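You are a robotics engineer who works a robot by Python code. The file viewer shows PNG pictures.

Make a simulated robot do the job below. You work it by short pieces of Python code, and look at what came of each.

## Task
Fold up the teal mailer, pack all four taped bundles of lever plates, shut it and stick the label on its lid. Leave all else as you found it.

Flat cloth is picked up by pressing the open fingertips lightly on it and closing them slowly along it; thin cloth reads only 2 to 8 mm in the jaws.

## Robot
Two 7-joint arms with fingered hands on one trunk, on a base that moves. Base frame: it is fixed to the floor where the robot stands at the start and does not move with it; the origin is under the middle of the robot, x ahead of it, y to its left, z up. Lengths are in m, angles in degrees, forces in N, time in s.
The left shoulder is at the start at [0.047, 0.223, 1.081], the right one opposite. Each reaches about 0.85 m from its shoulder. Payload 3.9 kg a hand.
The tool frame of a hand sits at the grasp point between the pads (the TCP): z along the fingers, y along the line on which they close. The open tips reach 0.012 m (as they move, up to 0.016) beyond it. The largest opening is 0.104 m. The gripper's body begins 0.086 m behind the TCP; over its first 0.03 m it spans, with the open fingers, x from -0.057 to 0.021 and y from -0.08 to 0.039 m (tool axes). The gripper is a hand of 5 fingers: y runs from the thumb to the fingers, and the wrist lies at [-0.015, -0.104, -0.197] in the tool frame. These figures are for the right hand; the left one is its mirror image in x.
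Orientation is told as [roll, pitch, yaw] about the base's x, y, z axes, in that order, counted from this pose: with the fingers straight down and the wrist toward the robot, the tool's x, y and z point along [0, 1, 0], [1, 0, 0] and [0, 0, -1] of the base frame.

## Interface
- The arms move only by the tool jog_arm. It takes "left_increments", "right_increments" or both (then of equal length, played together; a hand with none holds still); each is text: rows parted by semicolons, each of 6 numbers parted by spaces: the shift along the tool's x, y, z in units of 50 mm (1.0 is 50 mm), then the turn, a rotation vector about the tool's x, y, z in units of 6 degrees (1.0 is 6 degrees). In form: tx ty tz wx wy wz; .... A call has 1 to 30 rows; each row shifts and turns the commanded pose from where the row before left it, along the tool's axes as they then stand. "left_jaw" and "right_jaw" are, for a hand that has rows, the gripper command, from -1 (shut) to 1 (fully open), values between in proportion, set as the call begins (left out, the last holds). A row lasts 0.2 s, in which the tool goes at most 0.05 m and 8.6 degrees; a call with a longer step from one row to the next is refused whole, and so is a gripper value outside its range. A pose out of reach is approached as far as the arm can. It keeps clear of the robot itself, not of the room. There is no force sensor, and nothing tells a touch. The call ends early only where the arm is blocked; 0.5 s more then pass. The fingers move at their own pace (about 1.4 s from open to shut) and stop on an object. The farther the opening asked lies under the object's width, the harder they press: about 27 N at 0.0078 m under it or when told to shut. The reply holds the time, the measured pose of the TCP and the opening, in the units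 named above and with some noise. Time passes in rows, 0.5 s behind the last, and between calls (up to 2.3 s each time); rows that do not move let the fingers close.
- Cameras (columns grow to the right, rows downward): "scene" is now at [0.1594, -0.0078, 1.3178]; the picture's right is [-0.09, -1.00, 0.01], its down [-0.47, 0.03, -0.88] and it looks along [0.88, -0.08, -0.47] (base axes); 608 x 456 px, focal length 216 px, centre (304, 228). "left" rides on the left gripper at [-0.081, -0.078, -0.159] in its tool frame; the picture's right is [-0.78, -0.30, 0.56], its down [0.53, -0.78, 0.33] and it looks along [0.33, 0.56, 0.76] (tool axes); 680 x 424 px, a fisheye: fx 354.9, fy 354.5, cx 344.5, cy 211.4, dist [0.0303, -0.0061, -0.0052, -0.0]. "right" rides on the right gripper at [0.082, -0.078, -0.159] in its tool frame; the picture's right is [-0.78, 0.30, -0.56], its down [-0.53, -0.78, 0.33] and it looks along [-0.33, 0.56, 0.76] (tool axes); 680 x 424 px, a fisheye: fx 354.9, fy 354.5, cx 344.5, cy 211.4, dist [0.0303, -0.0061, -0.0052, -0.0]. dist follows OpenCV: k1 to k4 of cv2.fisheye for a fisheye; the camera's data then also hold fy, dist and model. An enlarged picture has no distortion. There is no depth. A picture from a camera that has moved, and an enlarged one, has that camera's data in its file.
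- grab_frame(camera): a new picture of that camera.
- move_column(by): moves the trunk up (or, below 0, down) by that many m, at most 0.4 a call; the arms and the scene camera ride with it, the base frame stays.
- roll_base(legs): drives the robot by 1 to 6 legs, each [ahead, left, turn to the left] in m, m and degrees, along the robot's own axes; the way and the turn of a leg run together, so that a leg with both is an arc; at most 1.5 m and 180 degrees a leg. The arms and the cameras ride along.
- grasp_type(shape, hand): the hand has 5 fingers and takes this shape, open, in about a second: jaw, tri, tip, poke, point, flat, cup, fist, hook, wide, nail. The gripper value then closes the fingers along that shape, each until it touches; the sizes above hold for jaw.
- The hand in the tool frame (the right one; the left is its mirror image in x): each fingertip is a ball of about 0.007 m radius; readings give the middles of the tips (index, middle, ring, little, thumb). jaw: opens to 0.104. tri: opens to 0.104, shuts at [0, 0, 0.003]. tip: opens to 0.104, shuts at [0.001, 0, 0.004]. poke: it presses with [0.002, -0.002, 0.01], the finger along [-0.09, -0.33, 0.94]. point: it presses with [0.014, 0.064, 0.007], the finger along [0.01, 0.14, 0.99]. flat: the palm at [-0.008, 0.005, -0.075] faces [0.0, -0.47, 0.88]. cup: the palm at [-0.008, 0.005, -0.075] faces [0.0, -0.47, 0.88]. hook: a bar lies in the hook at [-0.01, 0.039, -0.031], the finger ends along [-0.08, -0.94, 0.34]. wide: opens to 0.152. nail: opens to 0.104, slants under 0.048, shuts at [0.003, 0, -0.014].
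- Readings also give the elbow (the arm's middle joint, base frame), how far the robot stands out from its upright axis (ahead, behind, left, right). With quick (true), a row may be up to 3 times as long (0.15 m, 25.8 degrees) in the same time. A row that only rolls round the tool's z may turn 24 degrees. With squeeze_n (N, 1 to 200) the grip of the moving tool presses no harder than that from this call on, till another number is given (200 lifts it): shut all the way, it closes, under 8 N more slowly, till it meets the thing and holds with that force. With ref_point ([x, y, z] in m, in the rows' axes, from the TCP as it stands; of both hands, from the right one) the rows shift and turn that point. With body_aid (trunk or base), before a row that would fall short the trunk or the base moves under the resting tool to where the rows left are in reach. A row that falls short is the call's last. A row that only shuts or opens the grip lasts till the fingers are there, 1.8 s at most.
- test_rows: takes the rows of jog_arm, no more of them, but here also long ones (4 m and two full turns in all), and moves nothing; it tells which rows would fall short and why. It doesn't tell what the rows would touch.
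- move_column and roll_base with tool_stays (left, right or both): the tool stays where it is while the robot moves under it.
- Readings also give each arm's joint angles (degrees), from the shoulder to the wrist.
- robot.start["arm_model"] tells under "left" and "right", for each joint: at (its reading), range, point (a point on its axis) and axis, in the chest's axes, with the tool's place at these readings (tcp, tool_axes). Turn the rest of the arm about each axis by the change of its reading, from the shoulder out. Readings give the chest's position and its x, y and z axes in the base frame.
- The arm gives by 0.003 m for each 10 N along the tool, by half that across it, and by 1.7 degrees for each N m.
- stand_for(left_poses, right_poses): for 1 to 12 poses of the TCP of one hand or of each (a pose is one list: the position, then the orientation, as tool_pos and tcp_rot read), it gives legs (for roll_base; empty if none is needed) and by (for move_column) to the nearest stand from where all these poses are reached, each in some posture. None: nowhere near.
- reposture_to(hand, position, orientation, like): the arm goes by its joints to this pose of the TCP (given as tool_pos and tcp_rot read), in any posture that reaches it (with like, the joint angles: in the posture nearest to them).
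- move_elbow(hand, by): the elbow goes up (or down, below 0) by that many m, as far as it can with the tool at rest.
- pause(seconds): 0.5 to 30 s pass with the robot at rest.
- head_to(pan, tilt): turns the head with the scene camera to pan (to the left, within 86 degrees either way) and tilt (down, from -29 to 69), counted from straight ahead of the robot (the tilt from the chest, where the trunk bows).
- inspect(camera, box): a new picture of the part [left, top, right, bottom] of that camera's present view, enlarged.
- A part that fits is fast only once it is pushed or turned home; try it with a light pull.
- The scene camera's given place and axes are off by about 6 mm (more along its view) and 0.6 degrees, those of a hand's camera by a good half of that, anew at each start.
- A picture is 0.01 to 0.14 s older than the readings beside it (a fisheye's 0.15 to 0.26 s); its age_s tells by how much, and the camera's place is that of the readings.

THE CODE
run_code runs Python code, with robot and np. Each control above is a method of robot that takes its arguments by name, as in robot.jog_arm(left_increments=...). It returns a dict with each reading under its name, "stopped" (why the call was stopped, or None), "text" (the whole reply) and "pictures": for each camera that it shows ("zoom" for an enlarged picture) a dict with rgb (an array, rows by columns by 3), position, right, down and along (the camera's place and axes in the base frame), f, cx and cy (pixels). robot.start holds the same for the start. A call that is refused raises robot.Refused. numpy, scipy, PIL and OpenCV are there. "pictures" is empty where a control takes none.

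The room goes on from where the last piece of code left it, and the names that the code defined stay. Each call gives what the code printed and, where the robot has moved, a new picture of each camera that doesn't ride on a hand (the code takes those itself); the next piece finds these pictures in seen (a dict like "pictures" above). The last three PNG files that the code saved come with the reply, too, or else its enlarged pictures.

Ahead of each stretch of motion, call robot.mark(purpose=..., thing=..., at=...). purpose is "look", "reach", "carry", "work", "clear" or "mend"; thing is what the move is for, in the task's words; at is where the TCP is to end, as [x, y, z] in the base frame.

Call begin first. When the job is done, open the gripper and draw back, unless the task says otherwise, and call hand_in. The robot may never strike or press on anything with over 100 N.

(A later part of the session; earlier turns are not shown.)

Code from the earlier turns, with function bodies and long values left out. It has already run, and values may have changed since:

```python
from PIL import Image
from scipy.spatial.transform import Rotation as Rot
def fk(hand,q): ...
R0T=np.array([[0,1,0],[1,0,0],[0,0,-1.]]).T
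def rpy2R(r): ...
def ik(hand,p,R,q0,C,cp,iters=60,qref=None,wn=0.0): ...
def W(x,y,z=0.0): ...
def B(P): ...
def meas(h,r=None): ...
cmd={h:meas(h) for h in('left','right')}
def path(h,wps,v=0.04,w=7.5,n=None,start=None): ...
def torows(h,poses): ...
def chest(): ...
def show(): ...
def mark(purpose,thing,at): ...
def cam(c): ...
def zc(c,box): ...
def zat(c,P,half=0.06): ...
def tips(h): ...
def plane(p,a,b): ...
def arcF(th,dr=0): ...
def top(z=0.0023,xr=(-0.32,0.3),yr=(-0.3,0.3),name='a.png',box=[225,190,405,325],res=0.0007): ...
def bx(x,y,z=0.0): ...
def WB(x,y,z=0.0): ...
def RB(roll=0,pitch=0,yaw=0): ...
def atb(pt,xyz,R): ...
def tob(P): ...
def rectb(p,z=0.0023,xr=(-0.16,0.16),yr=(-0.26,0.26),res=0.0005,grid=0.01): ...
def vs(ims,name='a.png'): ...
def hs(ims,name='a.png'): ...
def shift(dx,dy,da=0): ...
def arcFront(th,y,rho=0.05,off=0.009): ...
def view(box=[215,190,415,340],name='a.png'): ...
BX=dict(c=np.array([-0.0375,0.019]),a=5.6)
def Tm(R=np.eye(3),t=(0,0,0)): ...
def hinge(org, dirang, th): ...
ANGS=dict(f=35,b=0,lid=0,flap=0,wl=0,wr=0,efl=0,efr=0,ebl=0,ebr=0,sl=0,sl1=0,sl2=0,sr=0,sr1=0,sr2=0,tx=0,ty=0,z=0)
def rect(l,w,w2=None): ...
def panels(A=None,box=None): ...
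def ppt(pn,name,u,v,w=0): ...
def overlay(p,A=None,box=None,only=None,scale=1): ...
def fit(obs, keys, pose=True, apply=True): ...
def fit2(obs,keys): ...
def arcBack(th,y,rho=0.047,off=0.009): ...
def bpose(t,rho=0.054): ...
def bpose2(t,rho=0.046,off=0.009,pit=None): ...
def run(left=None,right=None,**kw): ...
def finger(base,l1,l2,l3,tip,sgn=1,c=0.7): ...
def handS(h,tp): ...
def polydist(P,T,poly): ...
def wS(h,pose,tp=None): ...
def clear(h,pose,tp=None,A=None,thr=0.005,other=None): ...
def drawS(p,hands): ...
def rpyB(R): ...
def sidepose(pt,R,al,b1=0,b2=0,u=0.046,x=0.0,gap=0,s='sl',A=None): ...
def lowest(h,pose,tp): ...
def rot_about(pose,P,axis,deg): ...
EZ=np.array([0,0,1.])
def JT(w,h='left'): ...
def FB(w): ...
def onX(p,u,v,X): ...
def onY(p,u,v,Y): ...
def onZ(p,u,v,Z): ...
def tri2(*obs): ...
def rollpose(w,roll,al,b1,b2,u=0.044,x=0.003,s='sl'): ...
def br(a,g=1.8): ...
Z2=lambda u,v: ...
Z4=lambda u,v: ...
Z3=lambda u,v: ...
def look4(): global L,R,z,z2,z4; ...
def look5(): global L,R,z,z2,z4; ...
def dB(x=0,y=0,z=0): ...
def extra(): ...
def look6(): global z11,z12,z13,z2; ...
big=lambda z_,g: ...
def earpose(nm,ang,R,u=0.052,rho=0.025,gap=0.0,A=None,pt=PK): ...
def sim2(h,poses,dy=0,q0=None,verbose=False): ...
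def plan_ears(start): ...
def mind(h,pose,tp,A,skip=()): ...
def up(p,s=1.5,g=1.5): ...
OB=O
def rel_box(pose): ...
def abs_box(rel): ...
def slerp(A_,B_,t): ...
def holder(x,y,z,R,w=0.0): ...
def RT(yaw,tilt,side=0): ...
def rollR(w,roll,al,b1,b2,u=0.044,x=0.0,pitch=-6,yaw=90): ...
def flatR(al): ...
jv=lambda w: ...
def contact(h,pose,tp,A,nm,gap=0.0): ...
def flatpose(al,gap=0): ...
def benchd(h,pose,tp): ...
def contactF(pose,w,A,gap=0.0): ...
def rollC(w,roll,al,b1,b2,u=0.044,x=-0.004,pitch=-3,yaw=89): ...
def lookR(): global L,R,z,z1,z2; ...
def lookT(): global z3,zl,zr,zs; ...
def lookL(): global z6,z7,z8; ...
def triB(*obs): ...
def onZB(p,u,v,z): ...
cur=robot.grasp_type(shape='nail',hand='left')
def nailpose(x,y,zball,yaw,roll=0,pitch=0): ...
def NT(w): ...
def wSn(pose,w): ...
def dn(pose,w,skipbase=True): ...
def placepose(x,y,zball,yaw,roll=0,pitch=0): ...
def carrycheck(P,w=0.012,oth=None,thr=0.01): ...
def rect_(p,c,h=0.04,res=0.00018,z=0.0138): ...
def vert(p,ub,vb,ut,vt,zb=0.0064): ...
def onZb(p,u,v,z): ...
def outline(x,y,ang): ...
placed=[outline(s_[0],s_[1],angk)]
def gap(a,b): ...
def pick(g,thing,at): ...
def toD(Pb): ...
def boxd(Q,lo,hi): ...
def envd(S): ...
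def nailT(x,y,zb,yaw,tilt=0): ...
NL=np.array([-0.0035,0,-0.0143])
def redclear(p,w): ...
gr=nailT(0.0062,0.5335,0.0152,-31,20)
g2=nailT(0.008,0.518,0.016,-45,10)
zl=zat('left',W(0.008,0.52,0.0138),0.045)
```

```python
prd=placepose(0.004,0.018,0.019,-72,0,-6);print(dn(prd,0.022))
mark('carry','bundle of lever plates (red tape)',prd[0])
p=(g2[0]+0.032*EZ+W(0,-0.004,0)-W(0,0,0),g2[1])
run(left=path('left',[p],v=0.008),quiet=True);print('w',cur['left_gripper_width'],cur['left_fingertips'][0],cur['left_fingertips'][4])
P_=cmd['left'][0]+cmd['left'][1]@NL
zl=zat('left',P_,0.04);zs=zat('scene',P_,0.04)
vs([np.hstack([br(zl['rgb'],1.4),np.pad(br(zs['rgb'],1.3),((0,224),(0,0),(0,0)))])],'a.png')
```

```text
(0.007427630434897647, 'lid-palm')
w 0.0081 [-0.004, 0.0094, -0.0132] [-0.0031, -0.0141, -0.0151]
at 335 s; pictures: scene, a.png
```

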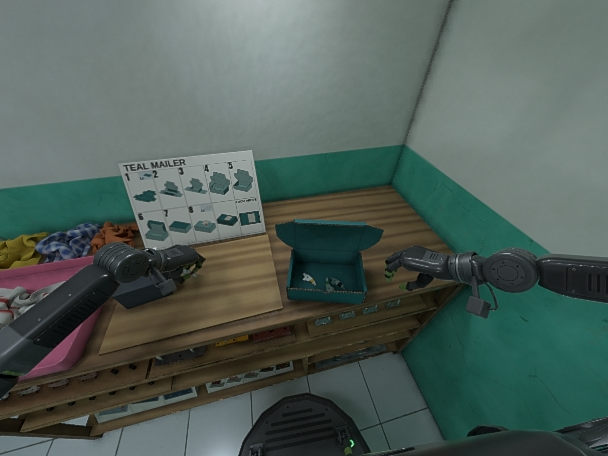

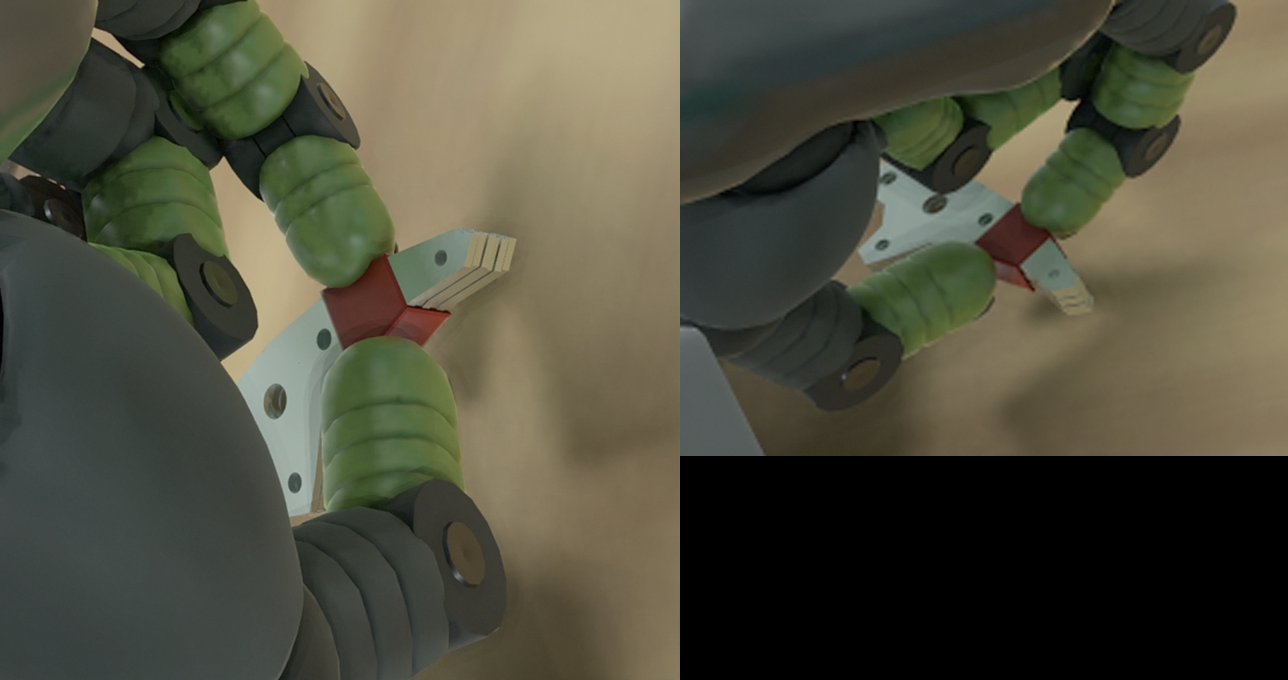

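```python
zs=zat('scene',WB(0,0,0.01),0.1)
def bpose(s,t):
    s_=onZb(zs,s[0]/1.5,s[1]/1.5,0.0096);t_=onZb(zs,t[0]/1.5,t[1]/1.5,0.0096);return outline(s_[0],s_[1],np.degrees(np.arctan2(*(s_-t_)[[1,0]]))+3)
placed=[placed[0],bpose((315,336),(366,392)),bpose((492,399),(488,335))]
res=[]
for ya in(-90,-80,-70,-60,-50,-42):
    for x in np.arange(0.006,-0.02,-0.004):
        for y in np.arange(0.03,0.0,-0.003):
            d=dn(placepose(x,y,0.019,ya,0,-7),0.022)[0]
            if d<0.005:continue
            c_,s_=np.cos(np.radians(ya+90)),np.sin(np.radians(ya+90));o=outline(x+0.004*c_,y+0.004*s_,ya+90)
            res.append((round(min(gap(o,q) for q in placed)*1000,1),round(d*1000),round(x,3),round(y,3),ya))
res.sort(reverse=True);print(res[:8])
_,_,x,y,ya=res[0];prd=placepose(x,y,0.019,ya,0,-7)
wp=[nailT(-0.01,0.47,0.085,-47,6),nailT(-0.05,0.36,0.112,-55,2),placepose(-0.036,0.14,0.116,(ya-42)/2,0,-8),placepose(-0.032,0.06,0.112,ya*0.8-8,0,-15),placepose(x-0.012,y+0.003,0.08,ya,0,-16),placepose(x-0.002,y,0.045,ya,0,-10),prd]
PL=path('left',wp,v=[0.022,0.03,0.03,0.025,0.02,0.016,0.011],w=6.5)
carrycheck(PL,thr=0.007);sim2('left',PL);print([envd(wSn(p,0.012))['disp'] for p in PL[:3]])
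```

```text
[(np.float64(10.3), 9, np.float64(0.006), np.float64(0.015), -80), (np.float64(9.9), 13, np.float64(0.002), np.float64(0.015), -80), (np.float64(9.5), 9, np.float64(0.006), np.float64(0.012), -80), (np.float64(9.5), 5, np.float64(-0.002), np.float64(0.012), -90), (np.float64(9.4), 13, np.float64(0.002), np.float64(0.012), -80), (np.float64(9.2), 17, np.float64(-0.002), np.float64(0.012), -80), (np.float64(9.2), 8, np.float64(-0.006), np.float64(0.012), -90), (np.float64(9.2), 6, np.float64(0.006), np.float64(0.015), -70)]
left n 23 end q [ 53.   6. -65.  73.  67. -61. -43.] maxerr 0.0002 q4 73.0 109.0 q6min -71.0 elbow Y min 0.504 z min 0.189
[(27, 't2'), (44, 't2'), (63, 't3')]
at 335 s; pictures: 1022_zoom.png
```

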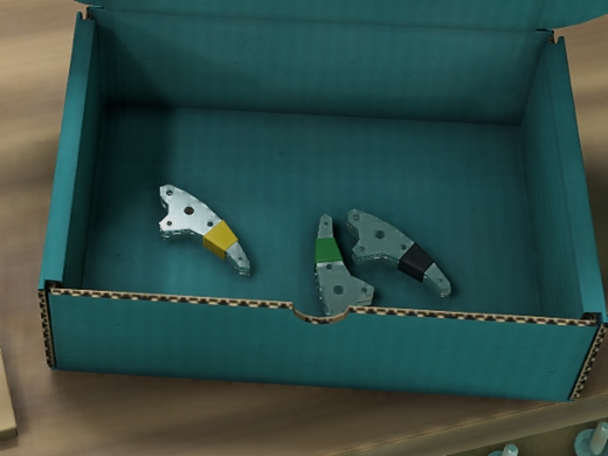

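```python
run(left=PL);print(cur['left_fingertips'][0],cur['left_fingertips'][4])
zl=zat('left',cmd['left'][0]+cmd['left'][1]@NL,0.06);vs([br(zl['rgb'],1.8)],'a.png')
zd=zc('scene',[100,225,215,315]);vs([up(zd,1.5,1.3)],'b.png')
print([ (k,globals()[k]['rgb'].shape) for k in('ZC','ZCF','ZD') if k in globals()])
zcard=zc('scene',[125,185,270,255]);vs([up(zcard,2,1.2)],'c.png')
```

```text
left B [-0.0736  0.1345  0.0051] err mm [-1.2 -0.7 -0.1] deg 0.4 w 0.0081 q [53.1, 6.4, -65.2, 74.8, 66.9, -60.7, -42.5] elb [-0.22  0.51  0.19]
right B [-0.1972 -0.0272  0.1151] err mm [-1.5 -2.7  0.1] deg 0.2 w 0.0221 q [-5.1, 104.0, -24.8, 128.6, 107.2, -7.1, -26.1] elb [-0.52 -0.25  0.45]
[-0.004, 0.0094, -0.0132] [-0.0031, -0.0141, -0.0151]
[('ZC', (456, 608, 3)), ('ZCF', (456, 608, 3)), ('ZD', (456, 608, 3))]
at 341 s; pictures: scene, a.png, b.png, c.png
```

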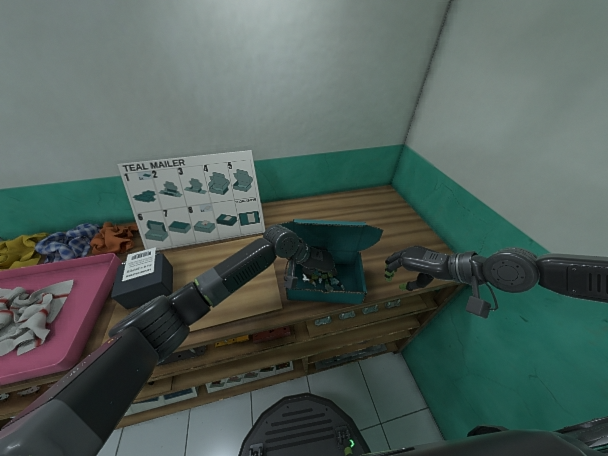

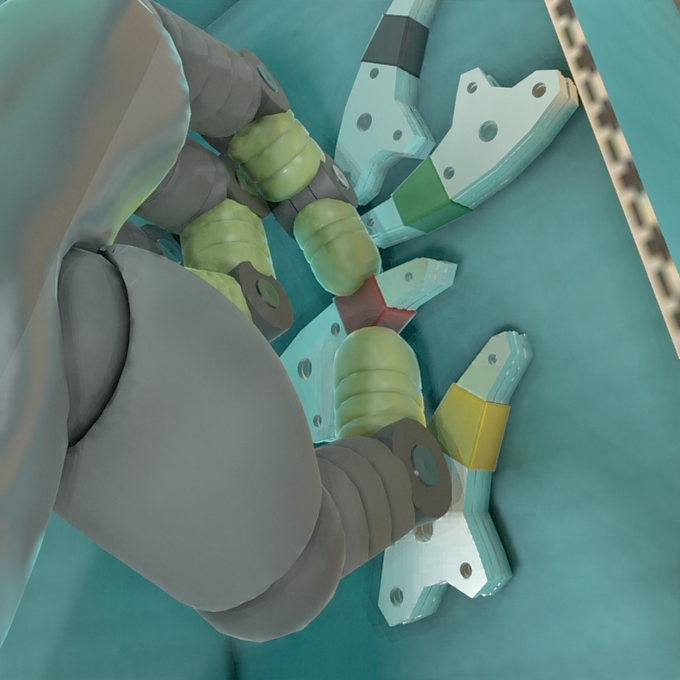

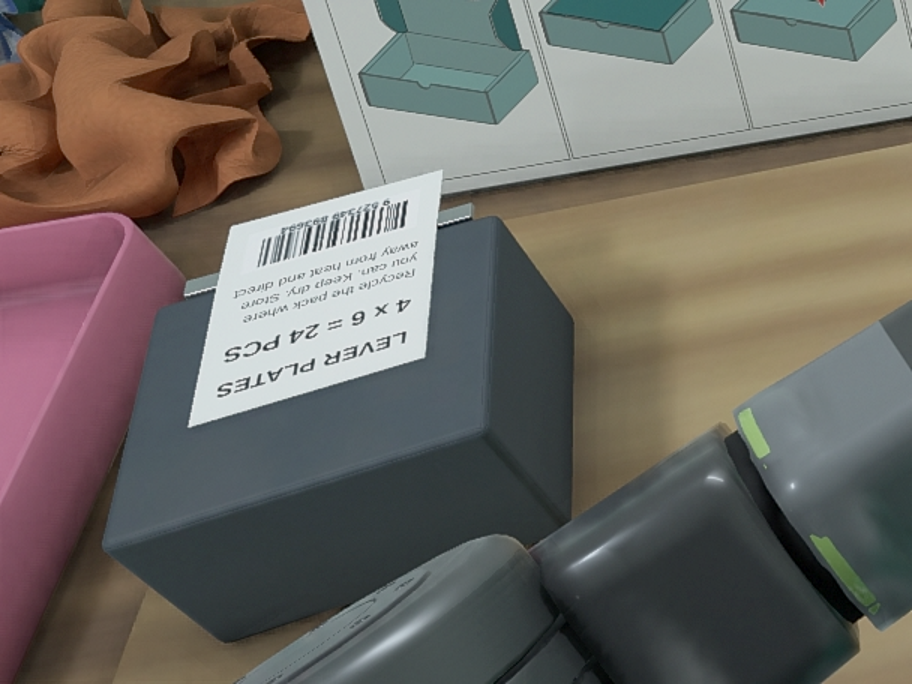

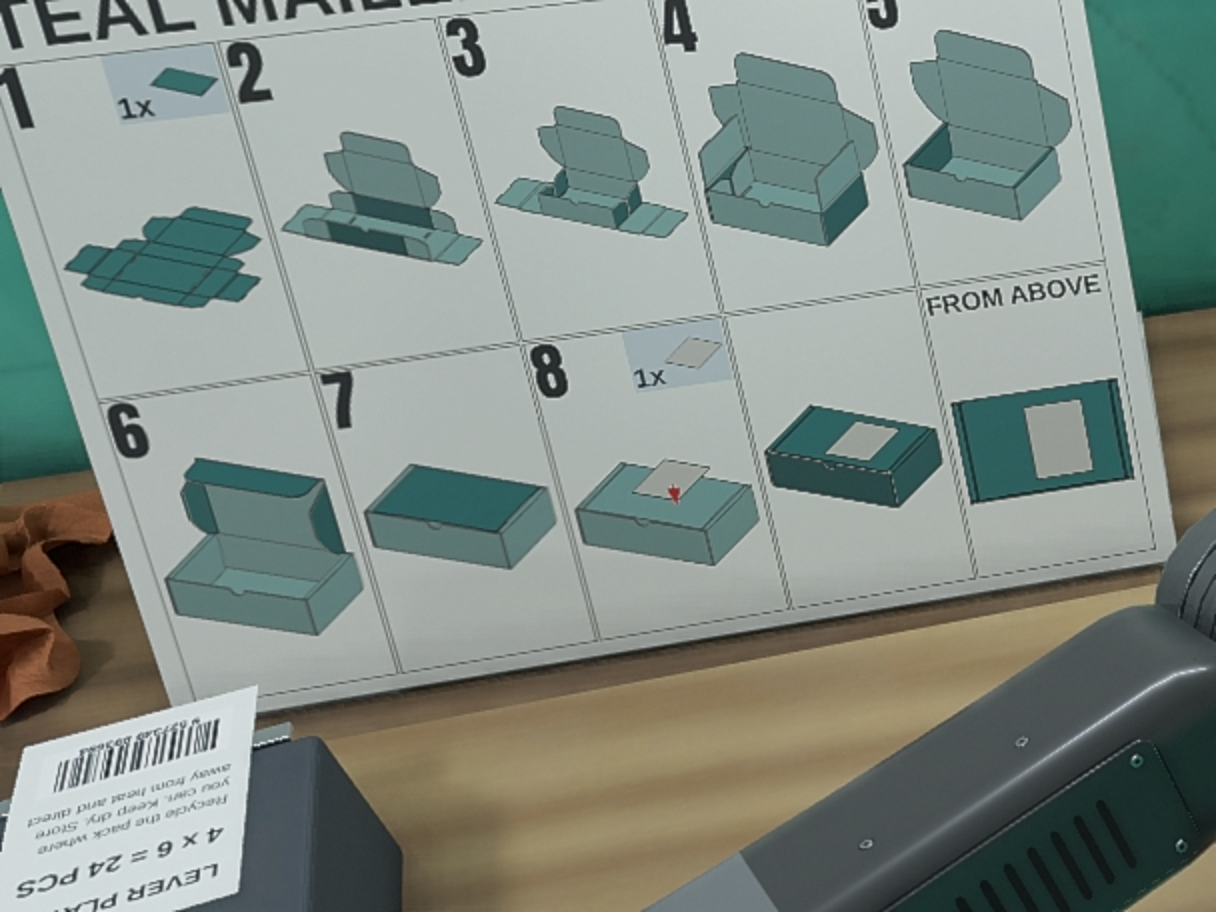

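```python
zs=zat('scene',WB(0.02,0,0.11),0.17);vs([overlay(zs,scale=2)],'a.png')
TT=lambda w,h:np.array([[-0.001,w/2+0.005,0.0035],[0.009,-0.004,-0.048],[0.025,-0.007,-0.056],[0.036,-0.008,-0.062],[0.0,-w/2-0.007,0.003]])*([1,1,1] if h=='left' else [-1,1,1])
PC=np.array([0,-0.001,0.003])
def RW(h,psi,tau):
    s=1 if h=='left' else -1
    return RB(0,0,s*psi)@Rot.from_euler('y',-s*(90-tau),degrees=True).as_matrix()
def wingpose(h,th,psi,tau,phi=None,u=0.038,r=0.092):
    nm='wl' if h=='left' else 'wr';A={**ANGS,nm:th}
    if phi is not None:A['lid']=phi+90-ANGS['b']
    P=ppt(panels(A),nm,u,(-r if h=='left' else r),-0.0011);R_=RW(h,psi,tau);return (P-R_@PC,R_)
seqW=[(0,12,25,1),(8,28,25,1),(28,45,24,1),(60,58,22,2),(94,68,20,4),(94,68,20,15),(94,68,22,28),(94,68,25,40)]
ql=qr=None
for th,psi,tau,phi in seqW:
    A={'wl':th,'wr':th,'lid':phi+90-ANGS['b']}
    pl=wingpose('left',th,psi,tau,phi);pr=wingpose('right',th,psi,tau,phi)
    cl=[c for c in clear('left',pl,TT(0.002,'left'),A=A,thr=0.012,other=wS('right',pr,TT(0.002,'right'))) if not c.startswith('wl-i3') and not c.startswith('wl-t3')]
    print(th,phi,tob(pl[0]).round(3),cl,envd(wS('left',pl,TT(0.002,'left')))['card'])
PLw=[wingpose('left',*s) for s in seqW];PRw=[wingpose('right',*s) for s in seqW]
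ql=sim2('left',path('left',[PLw[0]]));sim2('left',PLw,q0=ql,verbose=True)
qr=sim2('right',path('right',[PRw[0]]));sim2('right',PRw,q0=qr,verbose=True)
```

```text
0 1 [0.072 0.138 0.16 ] [] (136, 'palm')
8 1 [0.066 0.138 0.16 ] [] (159, 'm1')
28 1 [0.052 0.134 0.16 ] [] (185, 'm1')
60 2 [0.034 0.119 0.159] [] (217, 'm1')
94 4 [0.025 0.097 0.157] [] (240, 'm1')
94 15 [0.009 0.097 0.147] [] (253, 'm1')
94 28 [-0.007  0.097  0.131] ['wl-t2 -3'] (264, 'm1')
94 40 [-0.019  0.097  0.114] [] (271, 'm1')
left n 16 end q [ 34.  21. -31.  95.  60. -45.  50.] maxerr 0.0000 q4 74.0 95.0 q6min -61.0 elbow Y min 0.510 z min 0.134
   [ 34.  21. -31.  95.  60. -45.  50.] 0.0 [-0.29  0.6   0.13]
   [ 25.  15. -28. 106.  27. -48.  74.] 0.0 [-0.33  0.57  0.1 ]
   [ 15.   2. -26. 113.  -4. -54.  86.] 0.0001 [-0.39  0.5   0.07]
   [  6. -11. -28. 115. -30. -54.  95.] 0.0 [-0.45  0.44  0.07]
   [ -1. -21. -31. 111. -53. -50. 106.] 0.0 [-0.49  0.38  0.08]
   [ -4. -20. -32. 113. -55. -49. 108.] 0.0 [-0.51  0.39  0.08]
   [ -7. -19. -33. 114. -56. -49. 108.] 0.0 [-0.52  0.4   0.08]
   [ -9. -18. -34. 115. -56. -51. 107.] 0.0 [-0.53  0.4   0.08]
left n 8 end q [ -9. -18. -34. 115. -56. -51. 107.] maxerr 0.0001 q4 95.0 115.0 q6min -54.0 elbow Y min 0.382 z min 0.067
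right n 13 end q [ -1.  65. -10. 115.  57. -19.  80.] maxerr 0.0002 q4 115.0 128.0 q6min -19.0 elbow Y min -0.264 z min 0.242
   [ -1.  65. -10. 115.  57. -19.  80.] 0.0 [-0.54 -0.23  0.24]
   [ -7.  42.   3. 126.  25. -42.  94.] 0.0 [-0.56 -0.15  0.14]
   [ -7.  22.   1. 134.  -3. -56. 101.] 0.0001 [-0.56 -0.06  0.08]
   [ -8.   6.  -6. 136. -28. -60. 105.] 0.0 [-0.56  0.04  0.06]
   [ -9.  -7. -12. 132. -51. -59. 112.] 0.0 [-0.56  0.11  0.06]
   [-13.  -7. -13. 133. -53. -57. 114.] 0.0 [-0.58  0.12  0.07]
   [-16.  -7. -14. 134. -55. -57. 115.] 0.0 [-0.6   0.12  0.07]
   [-18.  -7. -15. 134. -56. -58. 115.] 0.0 [-0.61  0.12  0.07]
right n 8 end q [-18.  -7. -15. 134. -56. -58. 115.] maxerr 0.0001 q4 115.0 136.0 q6min -60.0 elbow Y min -0.231 z min 0.059
at 341 s; pictures: a.png
```

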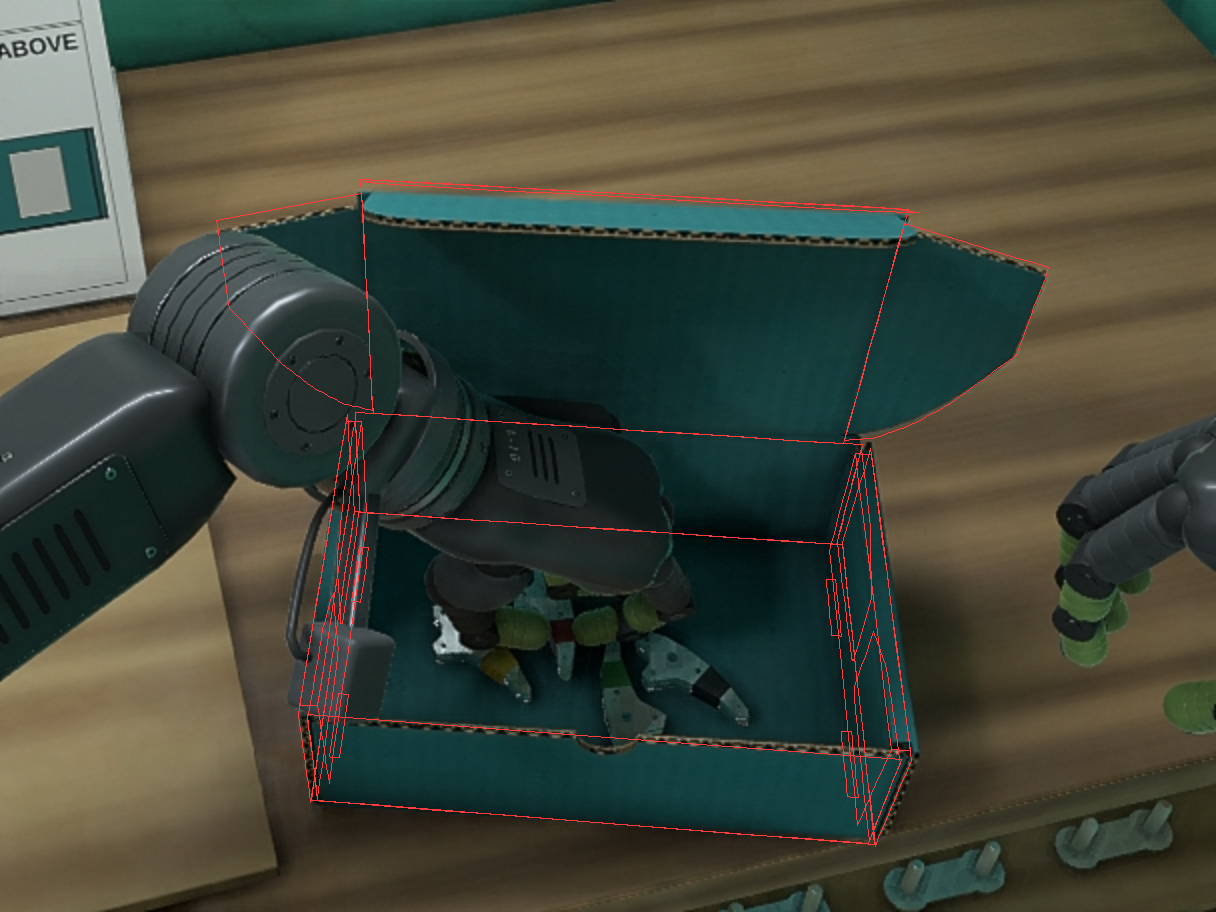

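```python
def P6(p): return [float(v) for v in np.r_[p[0],Rot.from_matrix(p[1]@R0T.T).as_euler('xyz',degrees=True)]]
print(np.abs(rpy2R(P6(PLw[3])[3:])-PLw[3][1]).max())
r=robot.stand_for(left_poses=[P6(p) for p in PLw],right_poses=[P6(p) for p in PRw]);print(r['text'])
for h,PP in(('left',PLw),('right',PRw)):
    r=robot.test_rows(**{h+'_increments':torows(h,PP)});print(r['text'][:700])
```

```text
1.1102230246251565e-16
legs: [[0.0, 0.0, -15.0]]
by: 0.0
every row is in reach
left fingertips at the last pose, as now bent (base frame): [[0.614, 0.256, 0.924], [0.57, 0.261, 0.93], [0.557, 0.265, 0.918], [0.547, 0.269, 0.911], [0.602, 0.236, 0.924]]
every row is in reach
right fingertips at the last pose, as now bent (base frame): [[0.621, 0.033, 0.919], [0.614, 0.031, 0.904], [0.604, 0.026, 0.89], [0.588, 0.02, 0.883], [0.606, 0.067, 0.914]]
at 341 s; pictures: scene
```

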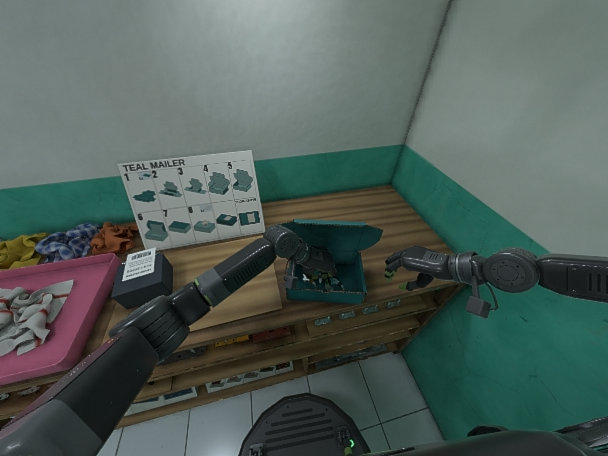

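```python
obs=OB(zs,2,[(360,193,'lid',0.133,0.097),(908,213,'lid',0.133,-0.097),(1046,272,'wr',0.055,0.108),(1016,356,'wr',0.055,0.06),(312,800,'sl',0,0.0695),(917,752,'sr',0.0655,-0.0695),(875,843,'sr',0,-0.0695),(300,712,'sl',0.0655,0.0695),(862,440,'b',0.0645,-0.1045)])
fit2(obs,['b','lid']);print(BX);PN=panels()
phi0=ANGS['lid']+ANGS['b']-90
preL=wingpose('left',0,12,25);preL=(preL[0]-0.045*preL[1][:,2],preL[1])
preR=wingpose('right',0,12,25);preR=(preR[0]-0.045*preR[1][:,2],preR[1])
p0=cmd['left'];x,y,ya=0.006,0.015,-80
wp=[placepose(x-0.003,y,0.05,ya,0,-10),placepose(-0.015,0.022,0.085,-74,0,-17),placepose(-0.03,0.08,0.105,-55,-8,-14)]
wp+=[(WB(-0.025,0.15,0.12),slerp(wp[-1][1],preL[1],0.45)),(preL[0]+dB(-0.03,0.012,-0.01),slerp(wp[-1][1],preL[1],0.85)),preL]
PL=path('left',wp,v=[0.02,0.03,0.035,0.04,0.04,0.03],w=8)
carrycheck(PL,w=0.023,thr=0.008)
PR=path('right',[preR],n=len(PL)-6);PR=[cmd['right']]*6+PR
for p in PR[6:]:
    c_=clear('right',p,thr=0.012)
    if c_:print('R',c_)
print(clear('left',preL,TT(0.104,'left'),thr=0.02),clear('right',preR,TT(0.104,'right'),thr=0.02))
run(left=PL,right=PR,test=True)
```

```text
shift [ 1.4 -0.8  0.5] {'b': 87.295, 'lid': 6.127} res [1.4 1.2 1.  0.4 0.6 1.5 1.2 0.5 0.6]
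{'c': array([-0.0866,  0.1232]), 'a': np.float64(-17.980164510297143)}
[0.003 0.015 0.048] 7 flap-wrist 
[] []
left n 18 end q [ 34.  25. -27.  98.  64. -48.  49.] maxerr 0.0001 q6min -62.0 elbow Y min 0.508 z min 0.141
right n 18 end q [ 122.   89. -147.  115.  111.    6.   43.] maxerr 0.0041 q6min -10.0 elbow Y min -0.264 z min 0.370
right hand would fall short: row 17 (row 17: joint 3, 5 at its end (1 is at the shoulder); short by 0.012 m and 8.0 degrees; another posture of the arm reaches the last pose; with body_aid the robot looks for a place from which the rows are in reach)
left fingertips at the last pose, as now bent (base frame): [[0.709, 0.332, 0.989], [0.688, 0.37, 0.995], [0.684, 0.384, 0.983], [0.681, 0.394, 0.976], [0.685, 0.33, 0.989]]
right fingertips at the last pose, as now bent (base frame): [[0.705, -0.034, 0.984], [0.703, -0.042, 0.969], [0.702, -0.052, 0.955], [0.698, -0.069, 0.948], [0.669, -0.029, 0
at 341 s; pictures: scene
```

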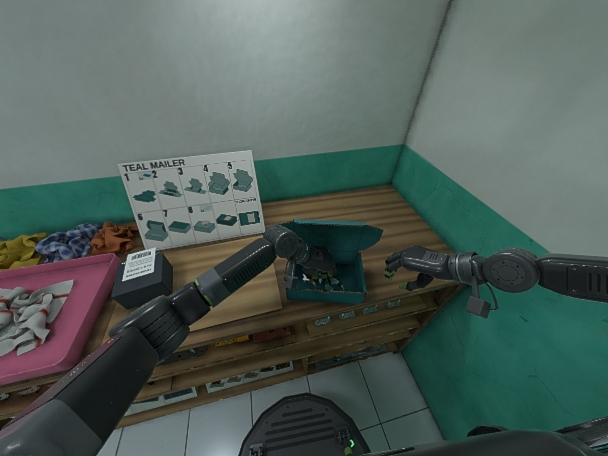

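```python
print(rpyB(preR[1]),rpyB(cmd['right'][1]),tob(preR[0]),tob(cmd['right'][0]))
for nm,mid in(('a',(WB(-0.01,-0.185,0.135),RB(18,0,15))),('b',(WB(0.0,-0.185,0.14),RB(30,8,5))),('c',(WB(0.01,-0.185,0.14),RB(10,10,20)))):
    P=path('right',[mid,preR],v=0.035,w=8)
    print(nm,len(P));sim2('right',P);r=robot.test_rows(right_increments=torows('right',P));print(r['text'][:230])
```

```text
[ 64.5 -10.9  -5.1] [11.9 -6.1 54.5] [ 0.0591 -0.1778  0.1788] [-0.0582 -0.1742  0.115 ]
a 13
right n 13 end q [-11.  87. -12. 115. 138.   3.  13.] maxerr 0.0002 q4 115.0 129.0 q6min 2.0 elbow Y min -0.263 z min 0.361
every row is in reach
right fingertips at the last pose, as now bent (base frame): [[0.705, -0.034, 0.984], [0.703, -0.042, 0.969], [0.702, -0.052, 0.955], [0.698, -0.069, 0.948], [0.669, -0.028, 0.979]]
b 13
right n 13 end q [-11.  88. -12. 115. 138.   3.  14.] maxerr 0.0002 q4 115.0 128.0 q6min -3.0 elbow Y min -0.264 z min 0.361
every row is in reach
right fingertips at the last pose, as now bent (base frame): [[0.705, -0.034, 0.984], [0.703, -0.042, 0.969], [0.702, -0.052, 0.955], [0.698, -0.069, 0.948], [0.668, -0.028, 0.979]]
c 14
right n 14 end q [-57.  91.  32. 115. 112.   6.  42.] maxerr 0.0002 q4 113.0 128.0 q6min -6.0 elbow Y min -0.264 z min 0.377
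every row is in reach
right fingertips at the last pose, as now bent (base frame): [[0.705, -0.034, 0.984], [0.703, -0.042, 0.969], [0.702, -0.052, 0.955], [0.698, -0.069, 0.948], [0.669, -0.029, 0.979]]
at 341 s; pictures: scene
```

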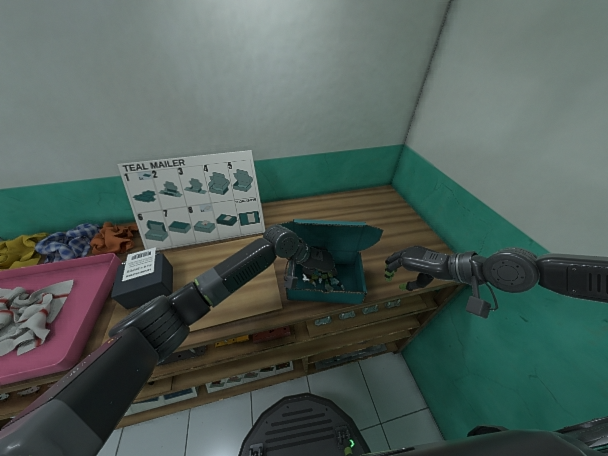

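```python
mark('clear','bundle of lever plates (red tape)',prd[0]+0.08*EZ)
run(left=[(p0[0]-0.001*EZ,p0[1])]*2,left_jaw=jv(0.023),squeeze_n=200,quiet=True)
mark('reach','teal mailer (lid wings)',preR[0])
cur=robot.move_elbow(hand='right',by=-0.24);show()
wp[0]=placepose(x-0.004,y,0.05,ya,0,-13)
PL=path('left',wp,v=[0.02,0.03,0.035,0.04,0.04,0.03],w=8)
PR=path('right',[(WB(0.0,-0.182,0.145),RB(32,-4,20)),preR],n=13);PR=[cmd['right']]*(len(PL)-13)+PR
carrycheck(PL,w=0.023,thr=0.008)
run(left=PL,right=PR,test=True)
```

```text
left B [-0.0733  0.1337  0.0035] err mm [-0.9 -1.5 -0.7] deg 0.4 w 0.0234 q [53.2, 6.2, -65.2, 74.7, 66.9, -60.8, -42.4] elb [-0.22  0.51  0.19]
right B [-0.1973 -0.0267  0.115 ] err mm [-1.6 -2.2  0. ] deg 0.2 w 0.0221 q [100.5, 96.0, -119.7, 128.8, 90.4, -25.0, -15.8] elb [-0.56 -0.26  0.37]
left n 18 end q [ 34.  25. -27.  98.  64. -49.  49.] maxerr 0.0001 q6min -61.0 elbow Y min 0.510 z min 0.138
right n 18 end q [ 105.   89. -129.  115.  114.    5.   40.] maxerr 0.0003 q6min -25.0 elbow Y min -0.262 z min 0.369
every row is in reach
left fingertips at the last pose, as now bent (base frame): [[0.717, 0.334, 0.988], [0.688, 0.365, 0.992], [0.683, 0.379, 0.982], [0.68, 0.389, 0.974], [0.678, 0.329, 0.99]]
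right fingertips at the last pose, as now bent (base frame): [[0.705, -0.034, 0.984], [0.703, -0.042, 0.969], [0.702, -0.052, 0.955], [0.699, -0.069, 0.948], [0.669, -0.028, 0.979]]
at 345 s; pictures: scene
```

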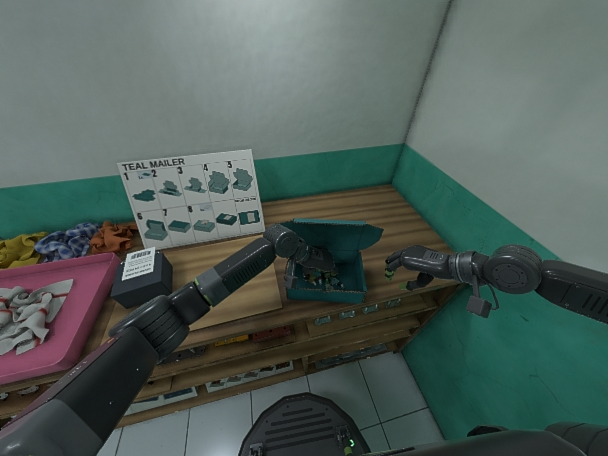

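```python
C,cp=chest();u_,_,vt=np.linalg.svd(C);C=u_@vt
qa=np.array(cur['right_joint angles'])
for seed in([-1,60,-10,118,55,-25,80],[20,50,-25,115,70,-45,60],[10,45,-5,115,70,-45,70]):
    q=np.array(seed,float)
    qb,e,el=ik('right',preR[0],preR[1],q,C,cp,qref=q,wn=0.3);print(np.round(qb),round(e,4),B(el).round(2))
qb,e,el=ik('right',preR[0],preR[1],np.array([20,50,-25,115,70,-45,60.]),C,cp,qref=np.array([20,50,-25,115,70,-45,60.]),wn=0.3)
for t in np.linspace(0,1,9):
    tt,T,P_,A_=fk('right',qa+(qb-qa)*t);pose=(C@tt+cp,C@T)
    print(tob(pose[0]).round(3),rpyB(pose[1]),'elb',B(C@P_[3]+cp).round(2),clear('right',pose,thr=0.03))
```

```text
[-17.  82.  -2. 115.  65.  -5.  84.] 0.0004 [-0.55 -0.26  0.33]
[ -9.  51.  14. 115.  76. -38.  52.] 0.0002 [-0.56 -0.19  0.18]
[ -8.  49.  15. 115.  75. -41.  51.] 0.0002 [-0.56 -0.18  0.17]
[-0.061 -0.178  0.116] [12.2 -6.1 54.6] elb [-0.57 -0.26  0.37] []
[-0.043 -0.158  0.129] [12.4 -4.4 53.5] elb [-0.53 -0.26  0.37] []
[-0.029 -0.125  0.142] [15.5 -2.3 51.8] elb [-0.5  -0.26  0.37] []
[-0.018 -0.088  0.156] [21.2  0.2 48.5] elb [-0.48 -0.26  0.34] ['lid-r1 25', 'lid-r2 25', 'flap-m1 1', 'flap-palm 4', 'wr-r1 26', 'wr-r2 26']
[-0.008 -0.059  0.172] [29.   2.6 42.7] elb [-0.47 -0.25  0.31] ['lid-r1 13', 'lid-r2 13', 'flap-r1 -9', 'flap-m1 -8', 'wr-l2 17', 'wr-l1 18']
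[ 0.006 -0.047  0.187] [38.5  3.9 33.9] elb [-0.47 -0.24  0.27] ['lid-r2 2', 'lid-l2 4', 'flap-i1 -8', 'flap-i2 -8', 'wr-l2 10', 'wr-l1 12']
[ 0.025 -0.059  0.197] [48.7  2.7 22.4] elb [-0.48 -0.22  0.23] ['lid-r2 -8', 'lid-r3 -8', 'flap-i2 -8', 'flap-i3 -8', 'wr-l2 -6', 'wr-l3 -6']
[ 0.046 -0.103  0.195] [58.  -2.2  9. ] elb [-0.52 -0.21  0.2 ] ['lid-i3 -6', 'lid-m3 1', 'flap-i3 -3', 'flap-m3 12', 'wr-m3 -7', 'wr-r3 -4']
[ 0.059 -0.178  0.179] [ 64.5 -10.9  -5.1] elb [-0.56 -0.19  0.18] ['wr-i3 20', 'wr-t3 24']
at 345 s; pictures: none, as the robot has not moved
```

```python
PLw=[wingpose('left',s[0],s[1],s[2],max(s[3],phi0)) for s in seqW];PRw=[wingpose('right',s[0],s[1],s[2],max(s[3],phi0)) for s in seqW]
rl=PL[1::2]+PLw;rr=PR[1::2]+PRw
r=robot.test_rows(left_increments=torows('left',rl),right_increments=torows('right',rr));print(r['text'][:900])
sim2('right',PR+path('right',PRw,start=PR[-1],v=0.02),verbose=True)
```

```text
every row is in reach
left fingertips at the last pose, as now bent (base frame): [[0.617, 0.264, 0.923], [0.576, 0.258, 0.927], [0.561, 0.261, 0.916], [0.551, 0.265, 0.909], [0.6, 0.229, 0.924]]
right fingertips at the last pose, as now bent (base frame): [[0.623, 0.033, 0.919], [0.616, 0.03, 0.904], [0.607, 0.026, 0.89], [0.591, 0.019, 0.883], [0.608, 0.067, 0.914]]
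   [ 100.   95. -120.  129.   89.  -25.  -14.] 0.0002 [-0.56 -0.26  0.37]
   [ 100.   95. -120.  129.   89.  -25.  -14.] 0.0002 [-0.56 -0.26  0.37]
   [ 100.   95. -120.  129.   89.  -25.  -14.] 0.0002 [-0.56 -0.26  0.37]
   [ 100.   95. -120.  129.   89.  -25.  -14.] 0.0002 [-0.56 -0.26  0.37]
   [ 100.   95. -120.  129.   89.  -25.  -14.] 0.0002 [-0.56 -0.26  0.37]
   [ 101.   95. -120.  128.   89.  -24.  -11.] 0.0002 [-0.56 -0.26  0.37]
   [ 101.   95. -120.  127.   90.  -22.   -6.] 0.0 [-0.56 -0.26  0.37]
   [ 101.   95. -120.  125.   90.  -20.    1.] 0.0 [-0.56 -0.26  0.37]
   [ 101.   95. -120.  124.   88.  -19.    9.] 0.0001 [-0.56 -0.26  0.37]
   [ 101.   95. -120.  124.   84.  -17.   19.] 0.0001 [-0.56 -0.26  0.37]
   [ 102.   94. -120.  123.   78.  -16.   32.] 0.0001 [-0.56 -0.26  0.37]
   [ 102.   94. -121.  122.   79.  -14.   38.] 0.0001 [-0.56 -0.26  0.37]
   [ 101.   93. -121.  120.   83.  -10.   40.] 0.0 [-0.55 -0.26  0.37]
   [ 101.   93. -122.  118.   87.   -7.   43.] 0.0 [-0.55 -0.26  0.37]
   [ 101.   92. -123.  117.   90.   -4.   47.] 0.0001 [-0.54 -0.26  0.37]
   [ 104.   91. -127.  116.   74.   -1.   69.] 0.0003 [-0.54 -0.26  0.37]
   [ 105.   90. -129.  115.  113.    3.   37.] 0.0002 [-0.53 -0.26  0.37]
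   [ 105.   89. -129.  115.  114.    5.   40.] 0.0001 [-0.53 -0.26  0.37]
   [ 105.   86. -131.  115.  122.    8.   33.] 0.0001 [-0.51 -0.26  0.38]
   [ 104.   82. -133.  115.  127.   13.   29.] 0.0001 [-0.49 -0.26  0.38]
   [ 106.   80. -136.  116.  134.   17.   24.] 0.0001 [-0.48 -0.26  0.38]
   [ 110.   78. -142.  121.  148.   29.   13.] 0.0 [-0.47 -0.26  0.39]
   [ 109.   76. -144.  126.  155.   42.   10.] 0.0 [-0.46 -0.26  0.39]
   [ 107.   72. -143.  130.  159.   56.   11.] 0.0001 [-0.44 -0.25  0.39]
   [ 103.   67. -141.  133.  163.   70.   13.] 0.0001 [-0.41 -0.24  0.39]
   [ 63.  69. -98. 135. 164.  81.  -1.] 0.0 [-0.43 -0.24  0.31]
   [ 61.  61. -96. 136. 164.  95.   0.] 0.0001 [-0.4  -0.22  0.29]
   [ 58.  51. -94. 133. 164. 109.   0.] 0.0001 [-0.36 -0.19  0.26]
   [ 43.  47. -80. 133. 155. 111.  -8.] 0.0 [-0.38 -0.17  0.21]
   [ 41.  47. -82. 134. 153. 113.  -8.] 0.0 [-0.39 -0.17  0.2 ]
   [ 40.  46. -83. 134. 153. 114.  -8.] 0.0 [-0.39 -0.17  0.19]
   [ 39.  46. -83. 134. 153. 114.  -8.] 0.0001 [-0.39 -0.17  0.19]
right n 32 end q [ 39.  46. -83. 134. 153. 114.  -8.] maxerr 0.0003 q4 115.0 136.0 q6min -25.0 elbow Y min -0.262 z min 0.190
at 345 s; pictures: scene
```

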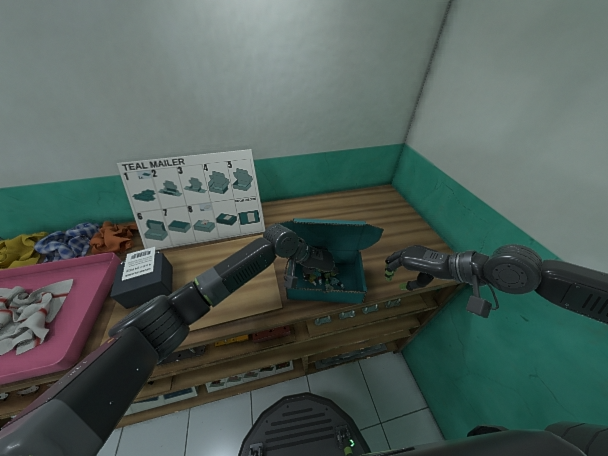

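```python
def jpath(h,qa,qb,n=9,thr=0.03,tp=None):
    out=[]
    for t in np.linspace(0,1,n):
        tt,T,P_,A_=fk(h,qa+(qb-qa)*t);pose=(C@tt+cp,C@T)
        print('  ',tob(pose[0]).round(3),'elb',B(C@P_[3]+cp).round(2),clear(h,pose,tp,thr=thr))
pre2=(preR[0]+dB(-0.01,-0.015,0),preR[1])
for seed in([-5,78,-10,115,70,-12,70],[-8,70,0,115,75,-20,60]):
    q=np.array(seed,float);qb,e,el=ik('right',pre2[0],pre2[1],q,C,cp);print(np.round(qb),e);jpath('right',qa,qb)
```

```text
[-61.  86.  38. 116.  68.   2.  83.] 0.00016497919360242773
   [-0.061 -0.178  0.116] elb [-0.57 -0.26  0.37] []
   [-0.044 -0.181  0.121] elb [-0.56 -0.26  0.38] []
   [-0.029 -0.177  0.128] elb [-0.55 -0.26  0.38] []
   [-0.014 -0.169  0.134] elb [-0.54 -0.26  0.38] []
   [-0.001 -0.161  0.141] elb [-0.53 -0.26  0.38] ['wr-m1 21', 'wr-m2 21']
   [ 0.012 -0.157  0.149] elb [-0.53 -0.26  0.37] ['wr-m2 16', 'wr-m3 16']
   [ 0.025 -0.161  0.158] elb [-0.54 -0.26  0.37] ['wr-m2 14', 'wr-m3 14']
   [ 0.038 -0.173  0.168] elb [-0.54 -0.26  0.36] ['wr-i3 11', 'wr-m3 21']
   [ 0.049 -0.193  0.179] elb [-0.55 -0.26  0.36] []
[-26.  73.  14. 116.  89. -14.  54.] 5.708195681284465e-05
   [-0.061 -0.178  0.116] elb [-0.57 -0.26  0.37] []
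   [-0.047 -0.17   0.124] elb [-0.55 -0.26  0.38] []
   [-0.034 -0.153  0.133] elb [-0.53 -0.26  0.37] []
   [-0.022 -0.133  0.141] elb [-0.52 -0.26  0.36] ['wr-r1 29', 'wr-r2 29']
   [-0.011 -0.117  0.15 ] elb [-0.51 -0.26  0.35] ['wr-r1 16', 'wr-r2 16']
   [ 0.003 -0.111  0.159] elb [-0.52 -0.26  0.33] ['lid-m2 23', 'lid-m1 24', 'wr-r1 4', 'wr-r2 4']
   [ 0.018 -0.12   0.167] elb [-0.53 -0.25  0.31] ['lid-m2 25', 'lid-m3 25', 'wr-r2 -2', 'wr-m2 -2']
   [ 0.035 -0.147  0.174] elb [-0.55 -0.25  0.3 ] ['wr-m3 -1', 'wr-m2 0']
   [ 0.049 -0.193  0.179] elb [-0.58 -0.25  0.29] []
at 345 s; pictures: none, as the robot has not moved
```

```python
for tgt in((WB(-0.06,-0.21,0.15),RB(45,-5,5)),(WB(-0.04,-0.22,0.16),RB(55,-8,-3))):
    q=np.array([-10,45,5,120,70,-40,50.]);qb,e,el=ik('right',tgt[0],tgt[1],q,C,cp,qref=q,wn=0.3);print(np.round(qb),e,B(el).round(2));jpath('right',qa,qb,thr=0.045)
```

```text
[-32.  43.  37. 131.  79. -52.  28.] 0.00019424310077699542 [-0.66 -0.15  0.18]
   [-0.061 -0.178  0.116] elb [-0.57 -0.26  0.37] []
   [-0.059 -0.145  0.127] elb [-0.53 -0.26  0.37] []
   [-0.064 -0.1    0.138] elb [-0.49 -0.26  0.36] ['flap-palm 35', 'flap-l1 36']
   [-0.073 -0.057  0.151] elb [-0.47 -0.25  0.33] ['flap-palm 22', 'flap-l1 23']
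   [-0.078 -0.028  0.167] elb [-0.47 -0.24  0.28] ['flap-palm 22', 'flap-l1 23']
   [-0.074 -0.025  0.181] elb [-0.49 -0.23  0.23] ['flap-palm 16', 'flap-l1 17']
   [-0.061 -0.054  0.185] elb [-0.53 -0.21  0.2 ] ['flap-r1 21', 'flap-palm 25']
   [-0.051 -0.117  0.172] elb [-0.59 -0.18  0.18] []
   [-0.06 -0.21  0.15] elb [-0.66 -0.15  0.18] []
[-30.  41.  37. 127.  82. -50.  36.] 0.00016648290178995233 [-0.65 -0.15  0.17]
   [-0.061 -0.178  0.116] elb [-0.57 -0.26  0.37] []
   [-0.056 -0.144  0.129] elb [-0.53 -0.26  0.37] []
   [-0.058 -0.097  0.142] elb [-0.49 -0.26  0.36] ['flap-palm 31', 'flap-l1 32']
   [-0.064 -0.052  0.157] elb [-0.47 -0.25  0.32] ['flap-palm 12', 'flap-l1 13']
   [-0.067 -0.023  0.176] elb [-0.46 -0.24  0.28] ['flap-palm 9', 'flap-l1 10']
   [-0.059 -0.021  0.193] elb [-0.48 -0.22  0.23] ['flap-palm 4', 'flap-l1 5']
   [-0.044 -0.052  0.198] elb [-0.52 -0.2   0.19] ['flap-m1 4', 'flap-r1 6']
   [-0.031 -0.12   0.185] elb [-0.58 -0.18  0.17] ['wr-r1 44', 'wr-r2 44']
   [-0.04 -0.22  0.16] elb [-0.65 -0.15  0.17] []
at 345 s; pictures: none, as the robot has not moved
```

```python
import inspect as _i
print(ANGS, BX)
show()
```

```text
{'f': np.float64(89.52725980672358), 'b': np.float64(87.29456222184982), 'lid': np.float64(6.127120337291179), 'flap': 48, 'wl': 0, 'wr': 0, 'efl': 90, 'efr': 90, 'ebl': 90, 'ebr': 90, 'sl': 89.5, 'sl1': 87, 'sl2': 93, 'sr': 89.5, 'sr1': 90, 'sr2': 90, 'tx': 0, 'ty': 0, 'z': 0} {'c': array([-0.0866,  0.1232]), 'a': np.float64(-17.980164510297143)}
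left B [-0.0733  0.1337  0.0035] err mm [-0.9 -1.5 -0.7] deg 0.4 w 0.0234 q [53.2, 6.2, -65.2, 74.7, 66.9, -60.8, -42.4] elb [-0.22  0.51  0.19]
right B [-0.1973 -0.0267  0.115 ] err mm [-1.6 -2.2  0. ] deg 0.2 w 0.0221 q [100.5, 96.0, -119.7, 128.8, 90.4, -25.0, -15.8] elb [-0.56 -0.26  0.37]
at 345 s; pictures: none, as the robot has not moved
```

```python
p=cam('scene');Image.fromarray(up(p,2,1.2)).save('s.png')
z=zat('scene',WB(0,0,0.1),0.2);Image.fromarray(overlay(z)).save('z.png')
print('preL',tob(preL[0]),'preR',tob(preR[0]),PC, seqW)
```

```text
preL [0.0591 0.1778 0.1788] preR [ 0.0591 -0.1778  0.1788] [ 0.    -0.001  0.003] [(0, 12, 25, 1), (8, 28, 25, 1), (28, 45, 24, 1), (60, 58, 22, 2), (94, 68, 20, 4), (94, 68, 20, 15), (94, 68, 22, 28), (94, 68, 25, 40)]
at 345 s; pictures: s.png, z.png
```

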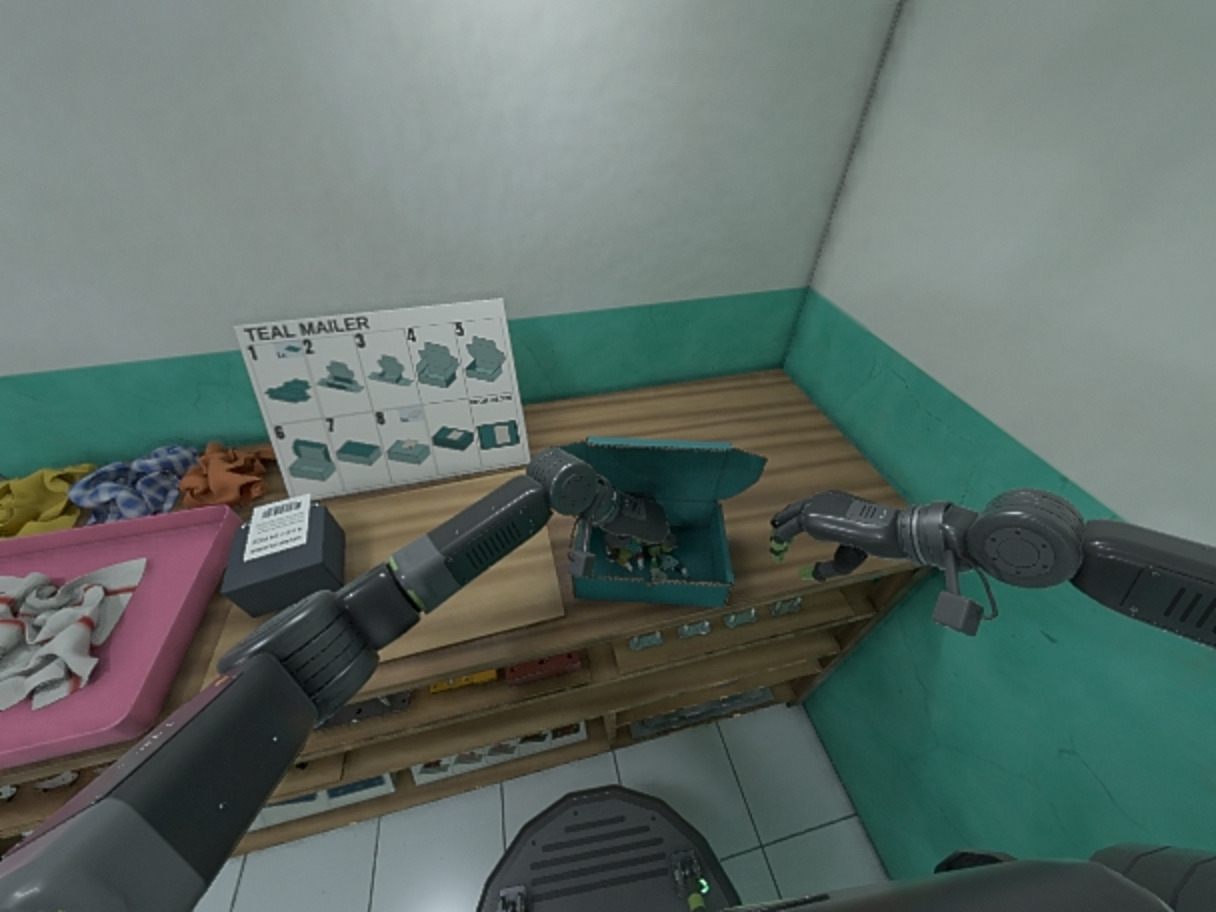

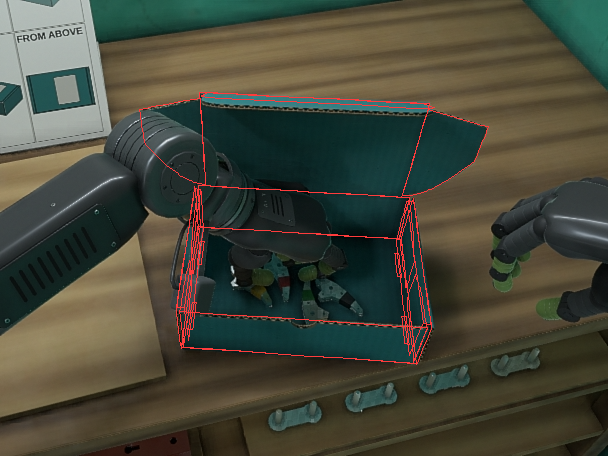

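```python
a=zc('scene',[130,195,215,250]);b=zc('scene',[185,160,270,235])
vs([up(a,1.5,1.0),up(b,1.5,1.0)],'a.png')
for pose in PL[::3]+[PL[-1]]: print(tob(pose[0]).round(3))
print()
for pose in PR: print(tob(pose[0]).round(3))
```

```text
[0.01  0.016 0.013]
[-0.012  0.03   0.078]
[-0.024  0.092  0.096]
[-0.025  0.135  0.111]
[-0.014  0.169  0.137]
[0.032 0.19  0.17 ]
[0.059 0.178 0.179]

[-0.058 -0.174  0.115]
[-0.058 -0.174  0.115]
[-0.058 -0.174  0.115]
[-0.058 -0.174  0.115]
[-0.058 -0.174  0.115]
[-0.053 -0.175  0.118]
[-0.043 -0.178  0.123]
[-0.033 -0.179  0.128]
[-0.023 -0.181  0.133]
[-0.013 -0.182  0.138]
[-0.003 -0.182  0.143]
[ 0.007 -0.182  0.149]
[ 0.016 -0.181  0.154]
[ 0.026 -0.181  0.159]
[ 0.036 -0.18   0.165]
[ 0.045 -0.179  0.17 ]
[ 0.054 -0.178  0.176]
[ 0.059 -0.178  0.179]
at 345 s; pictures: a.png
```

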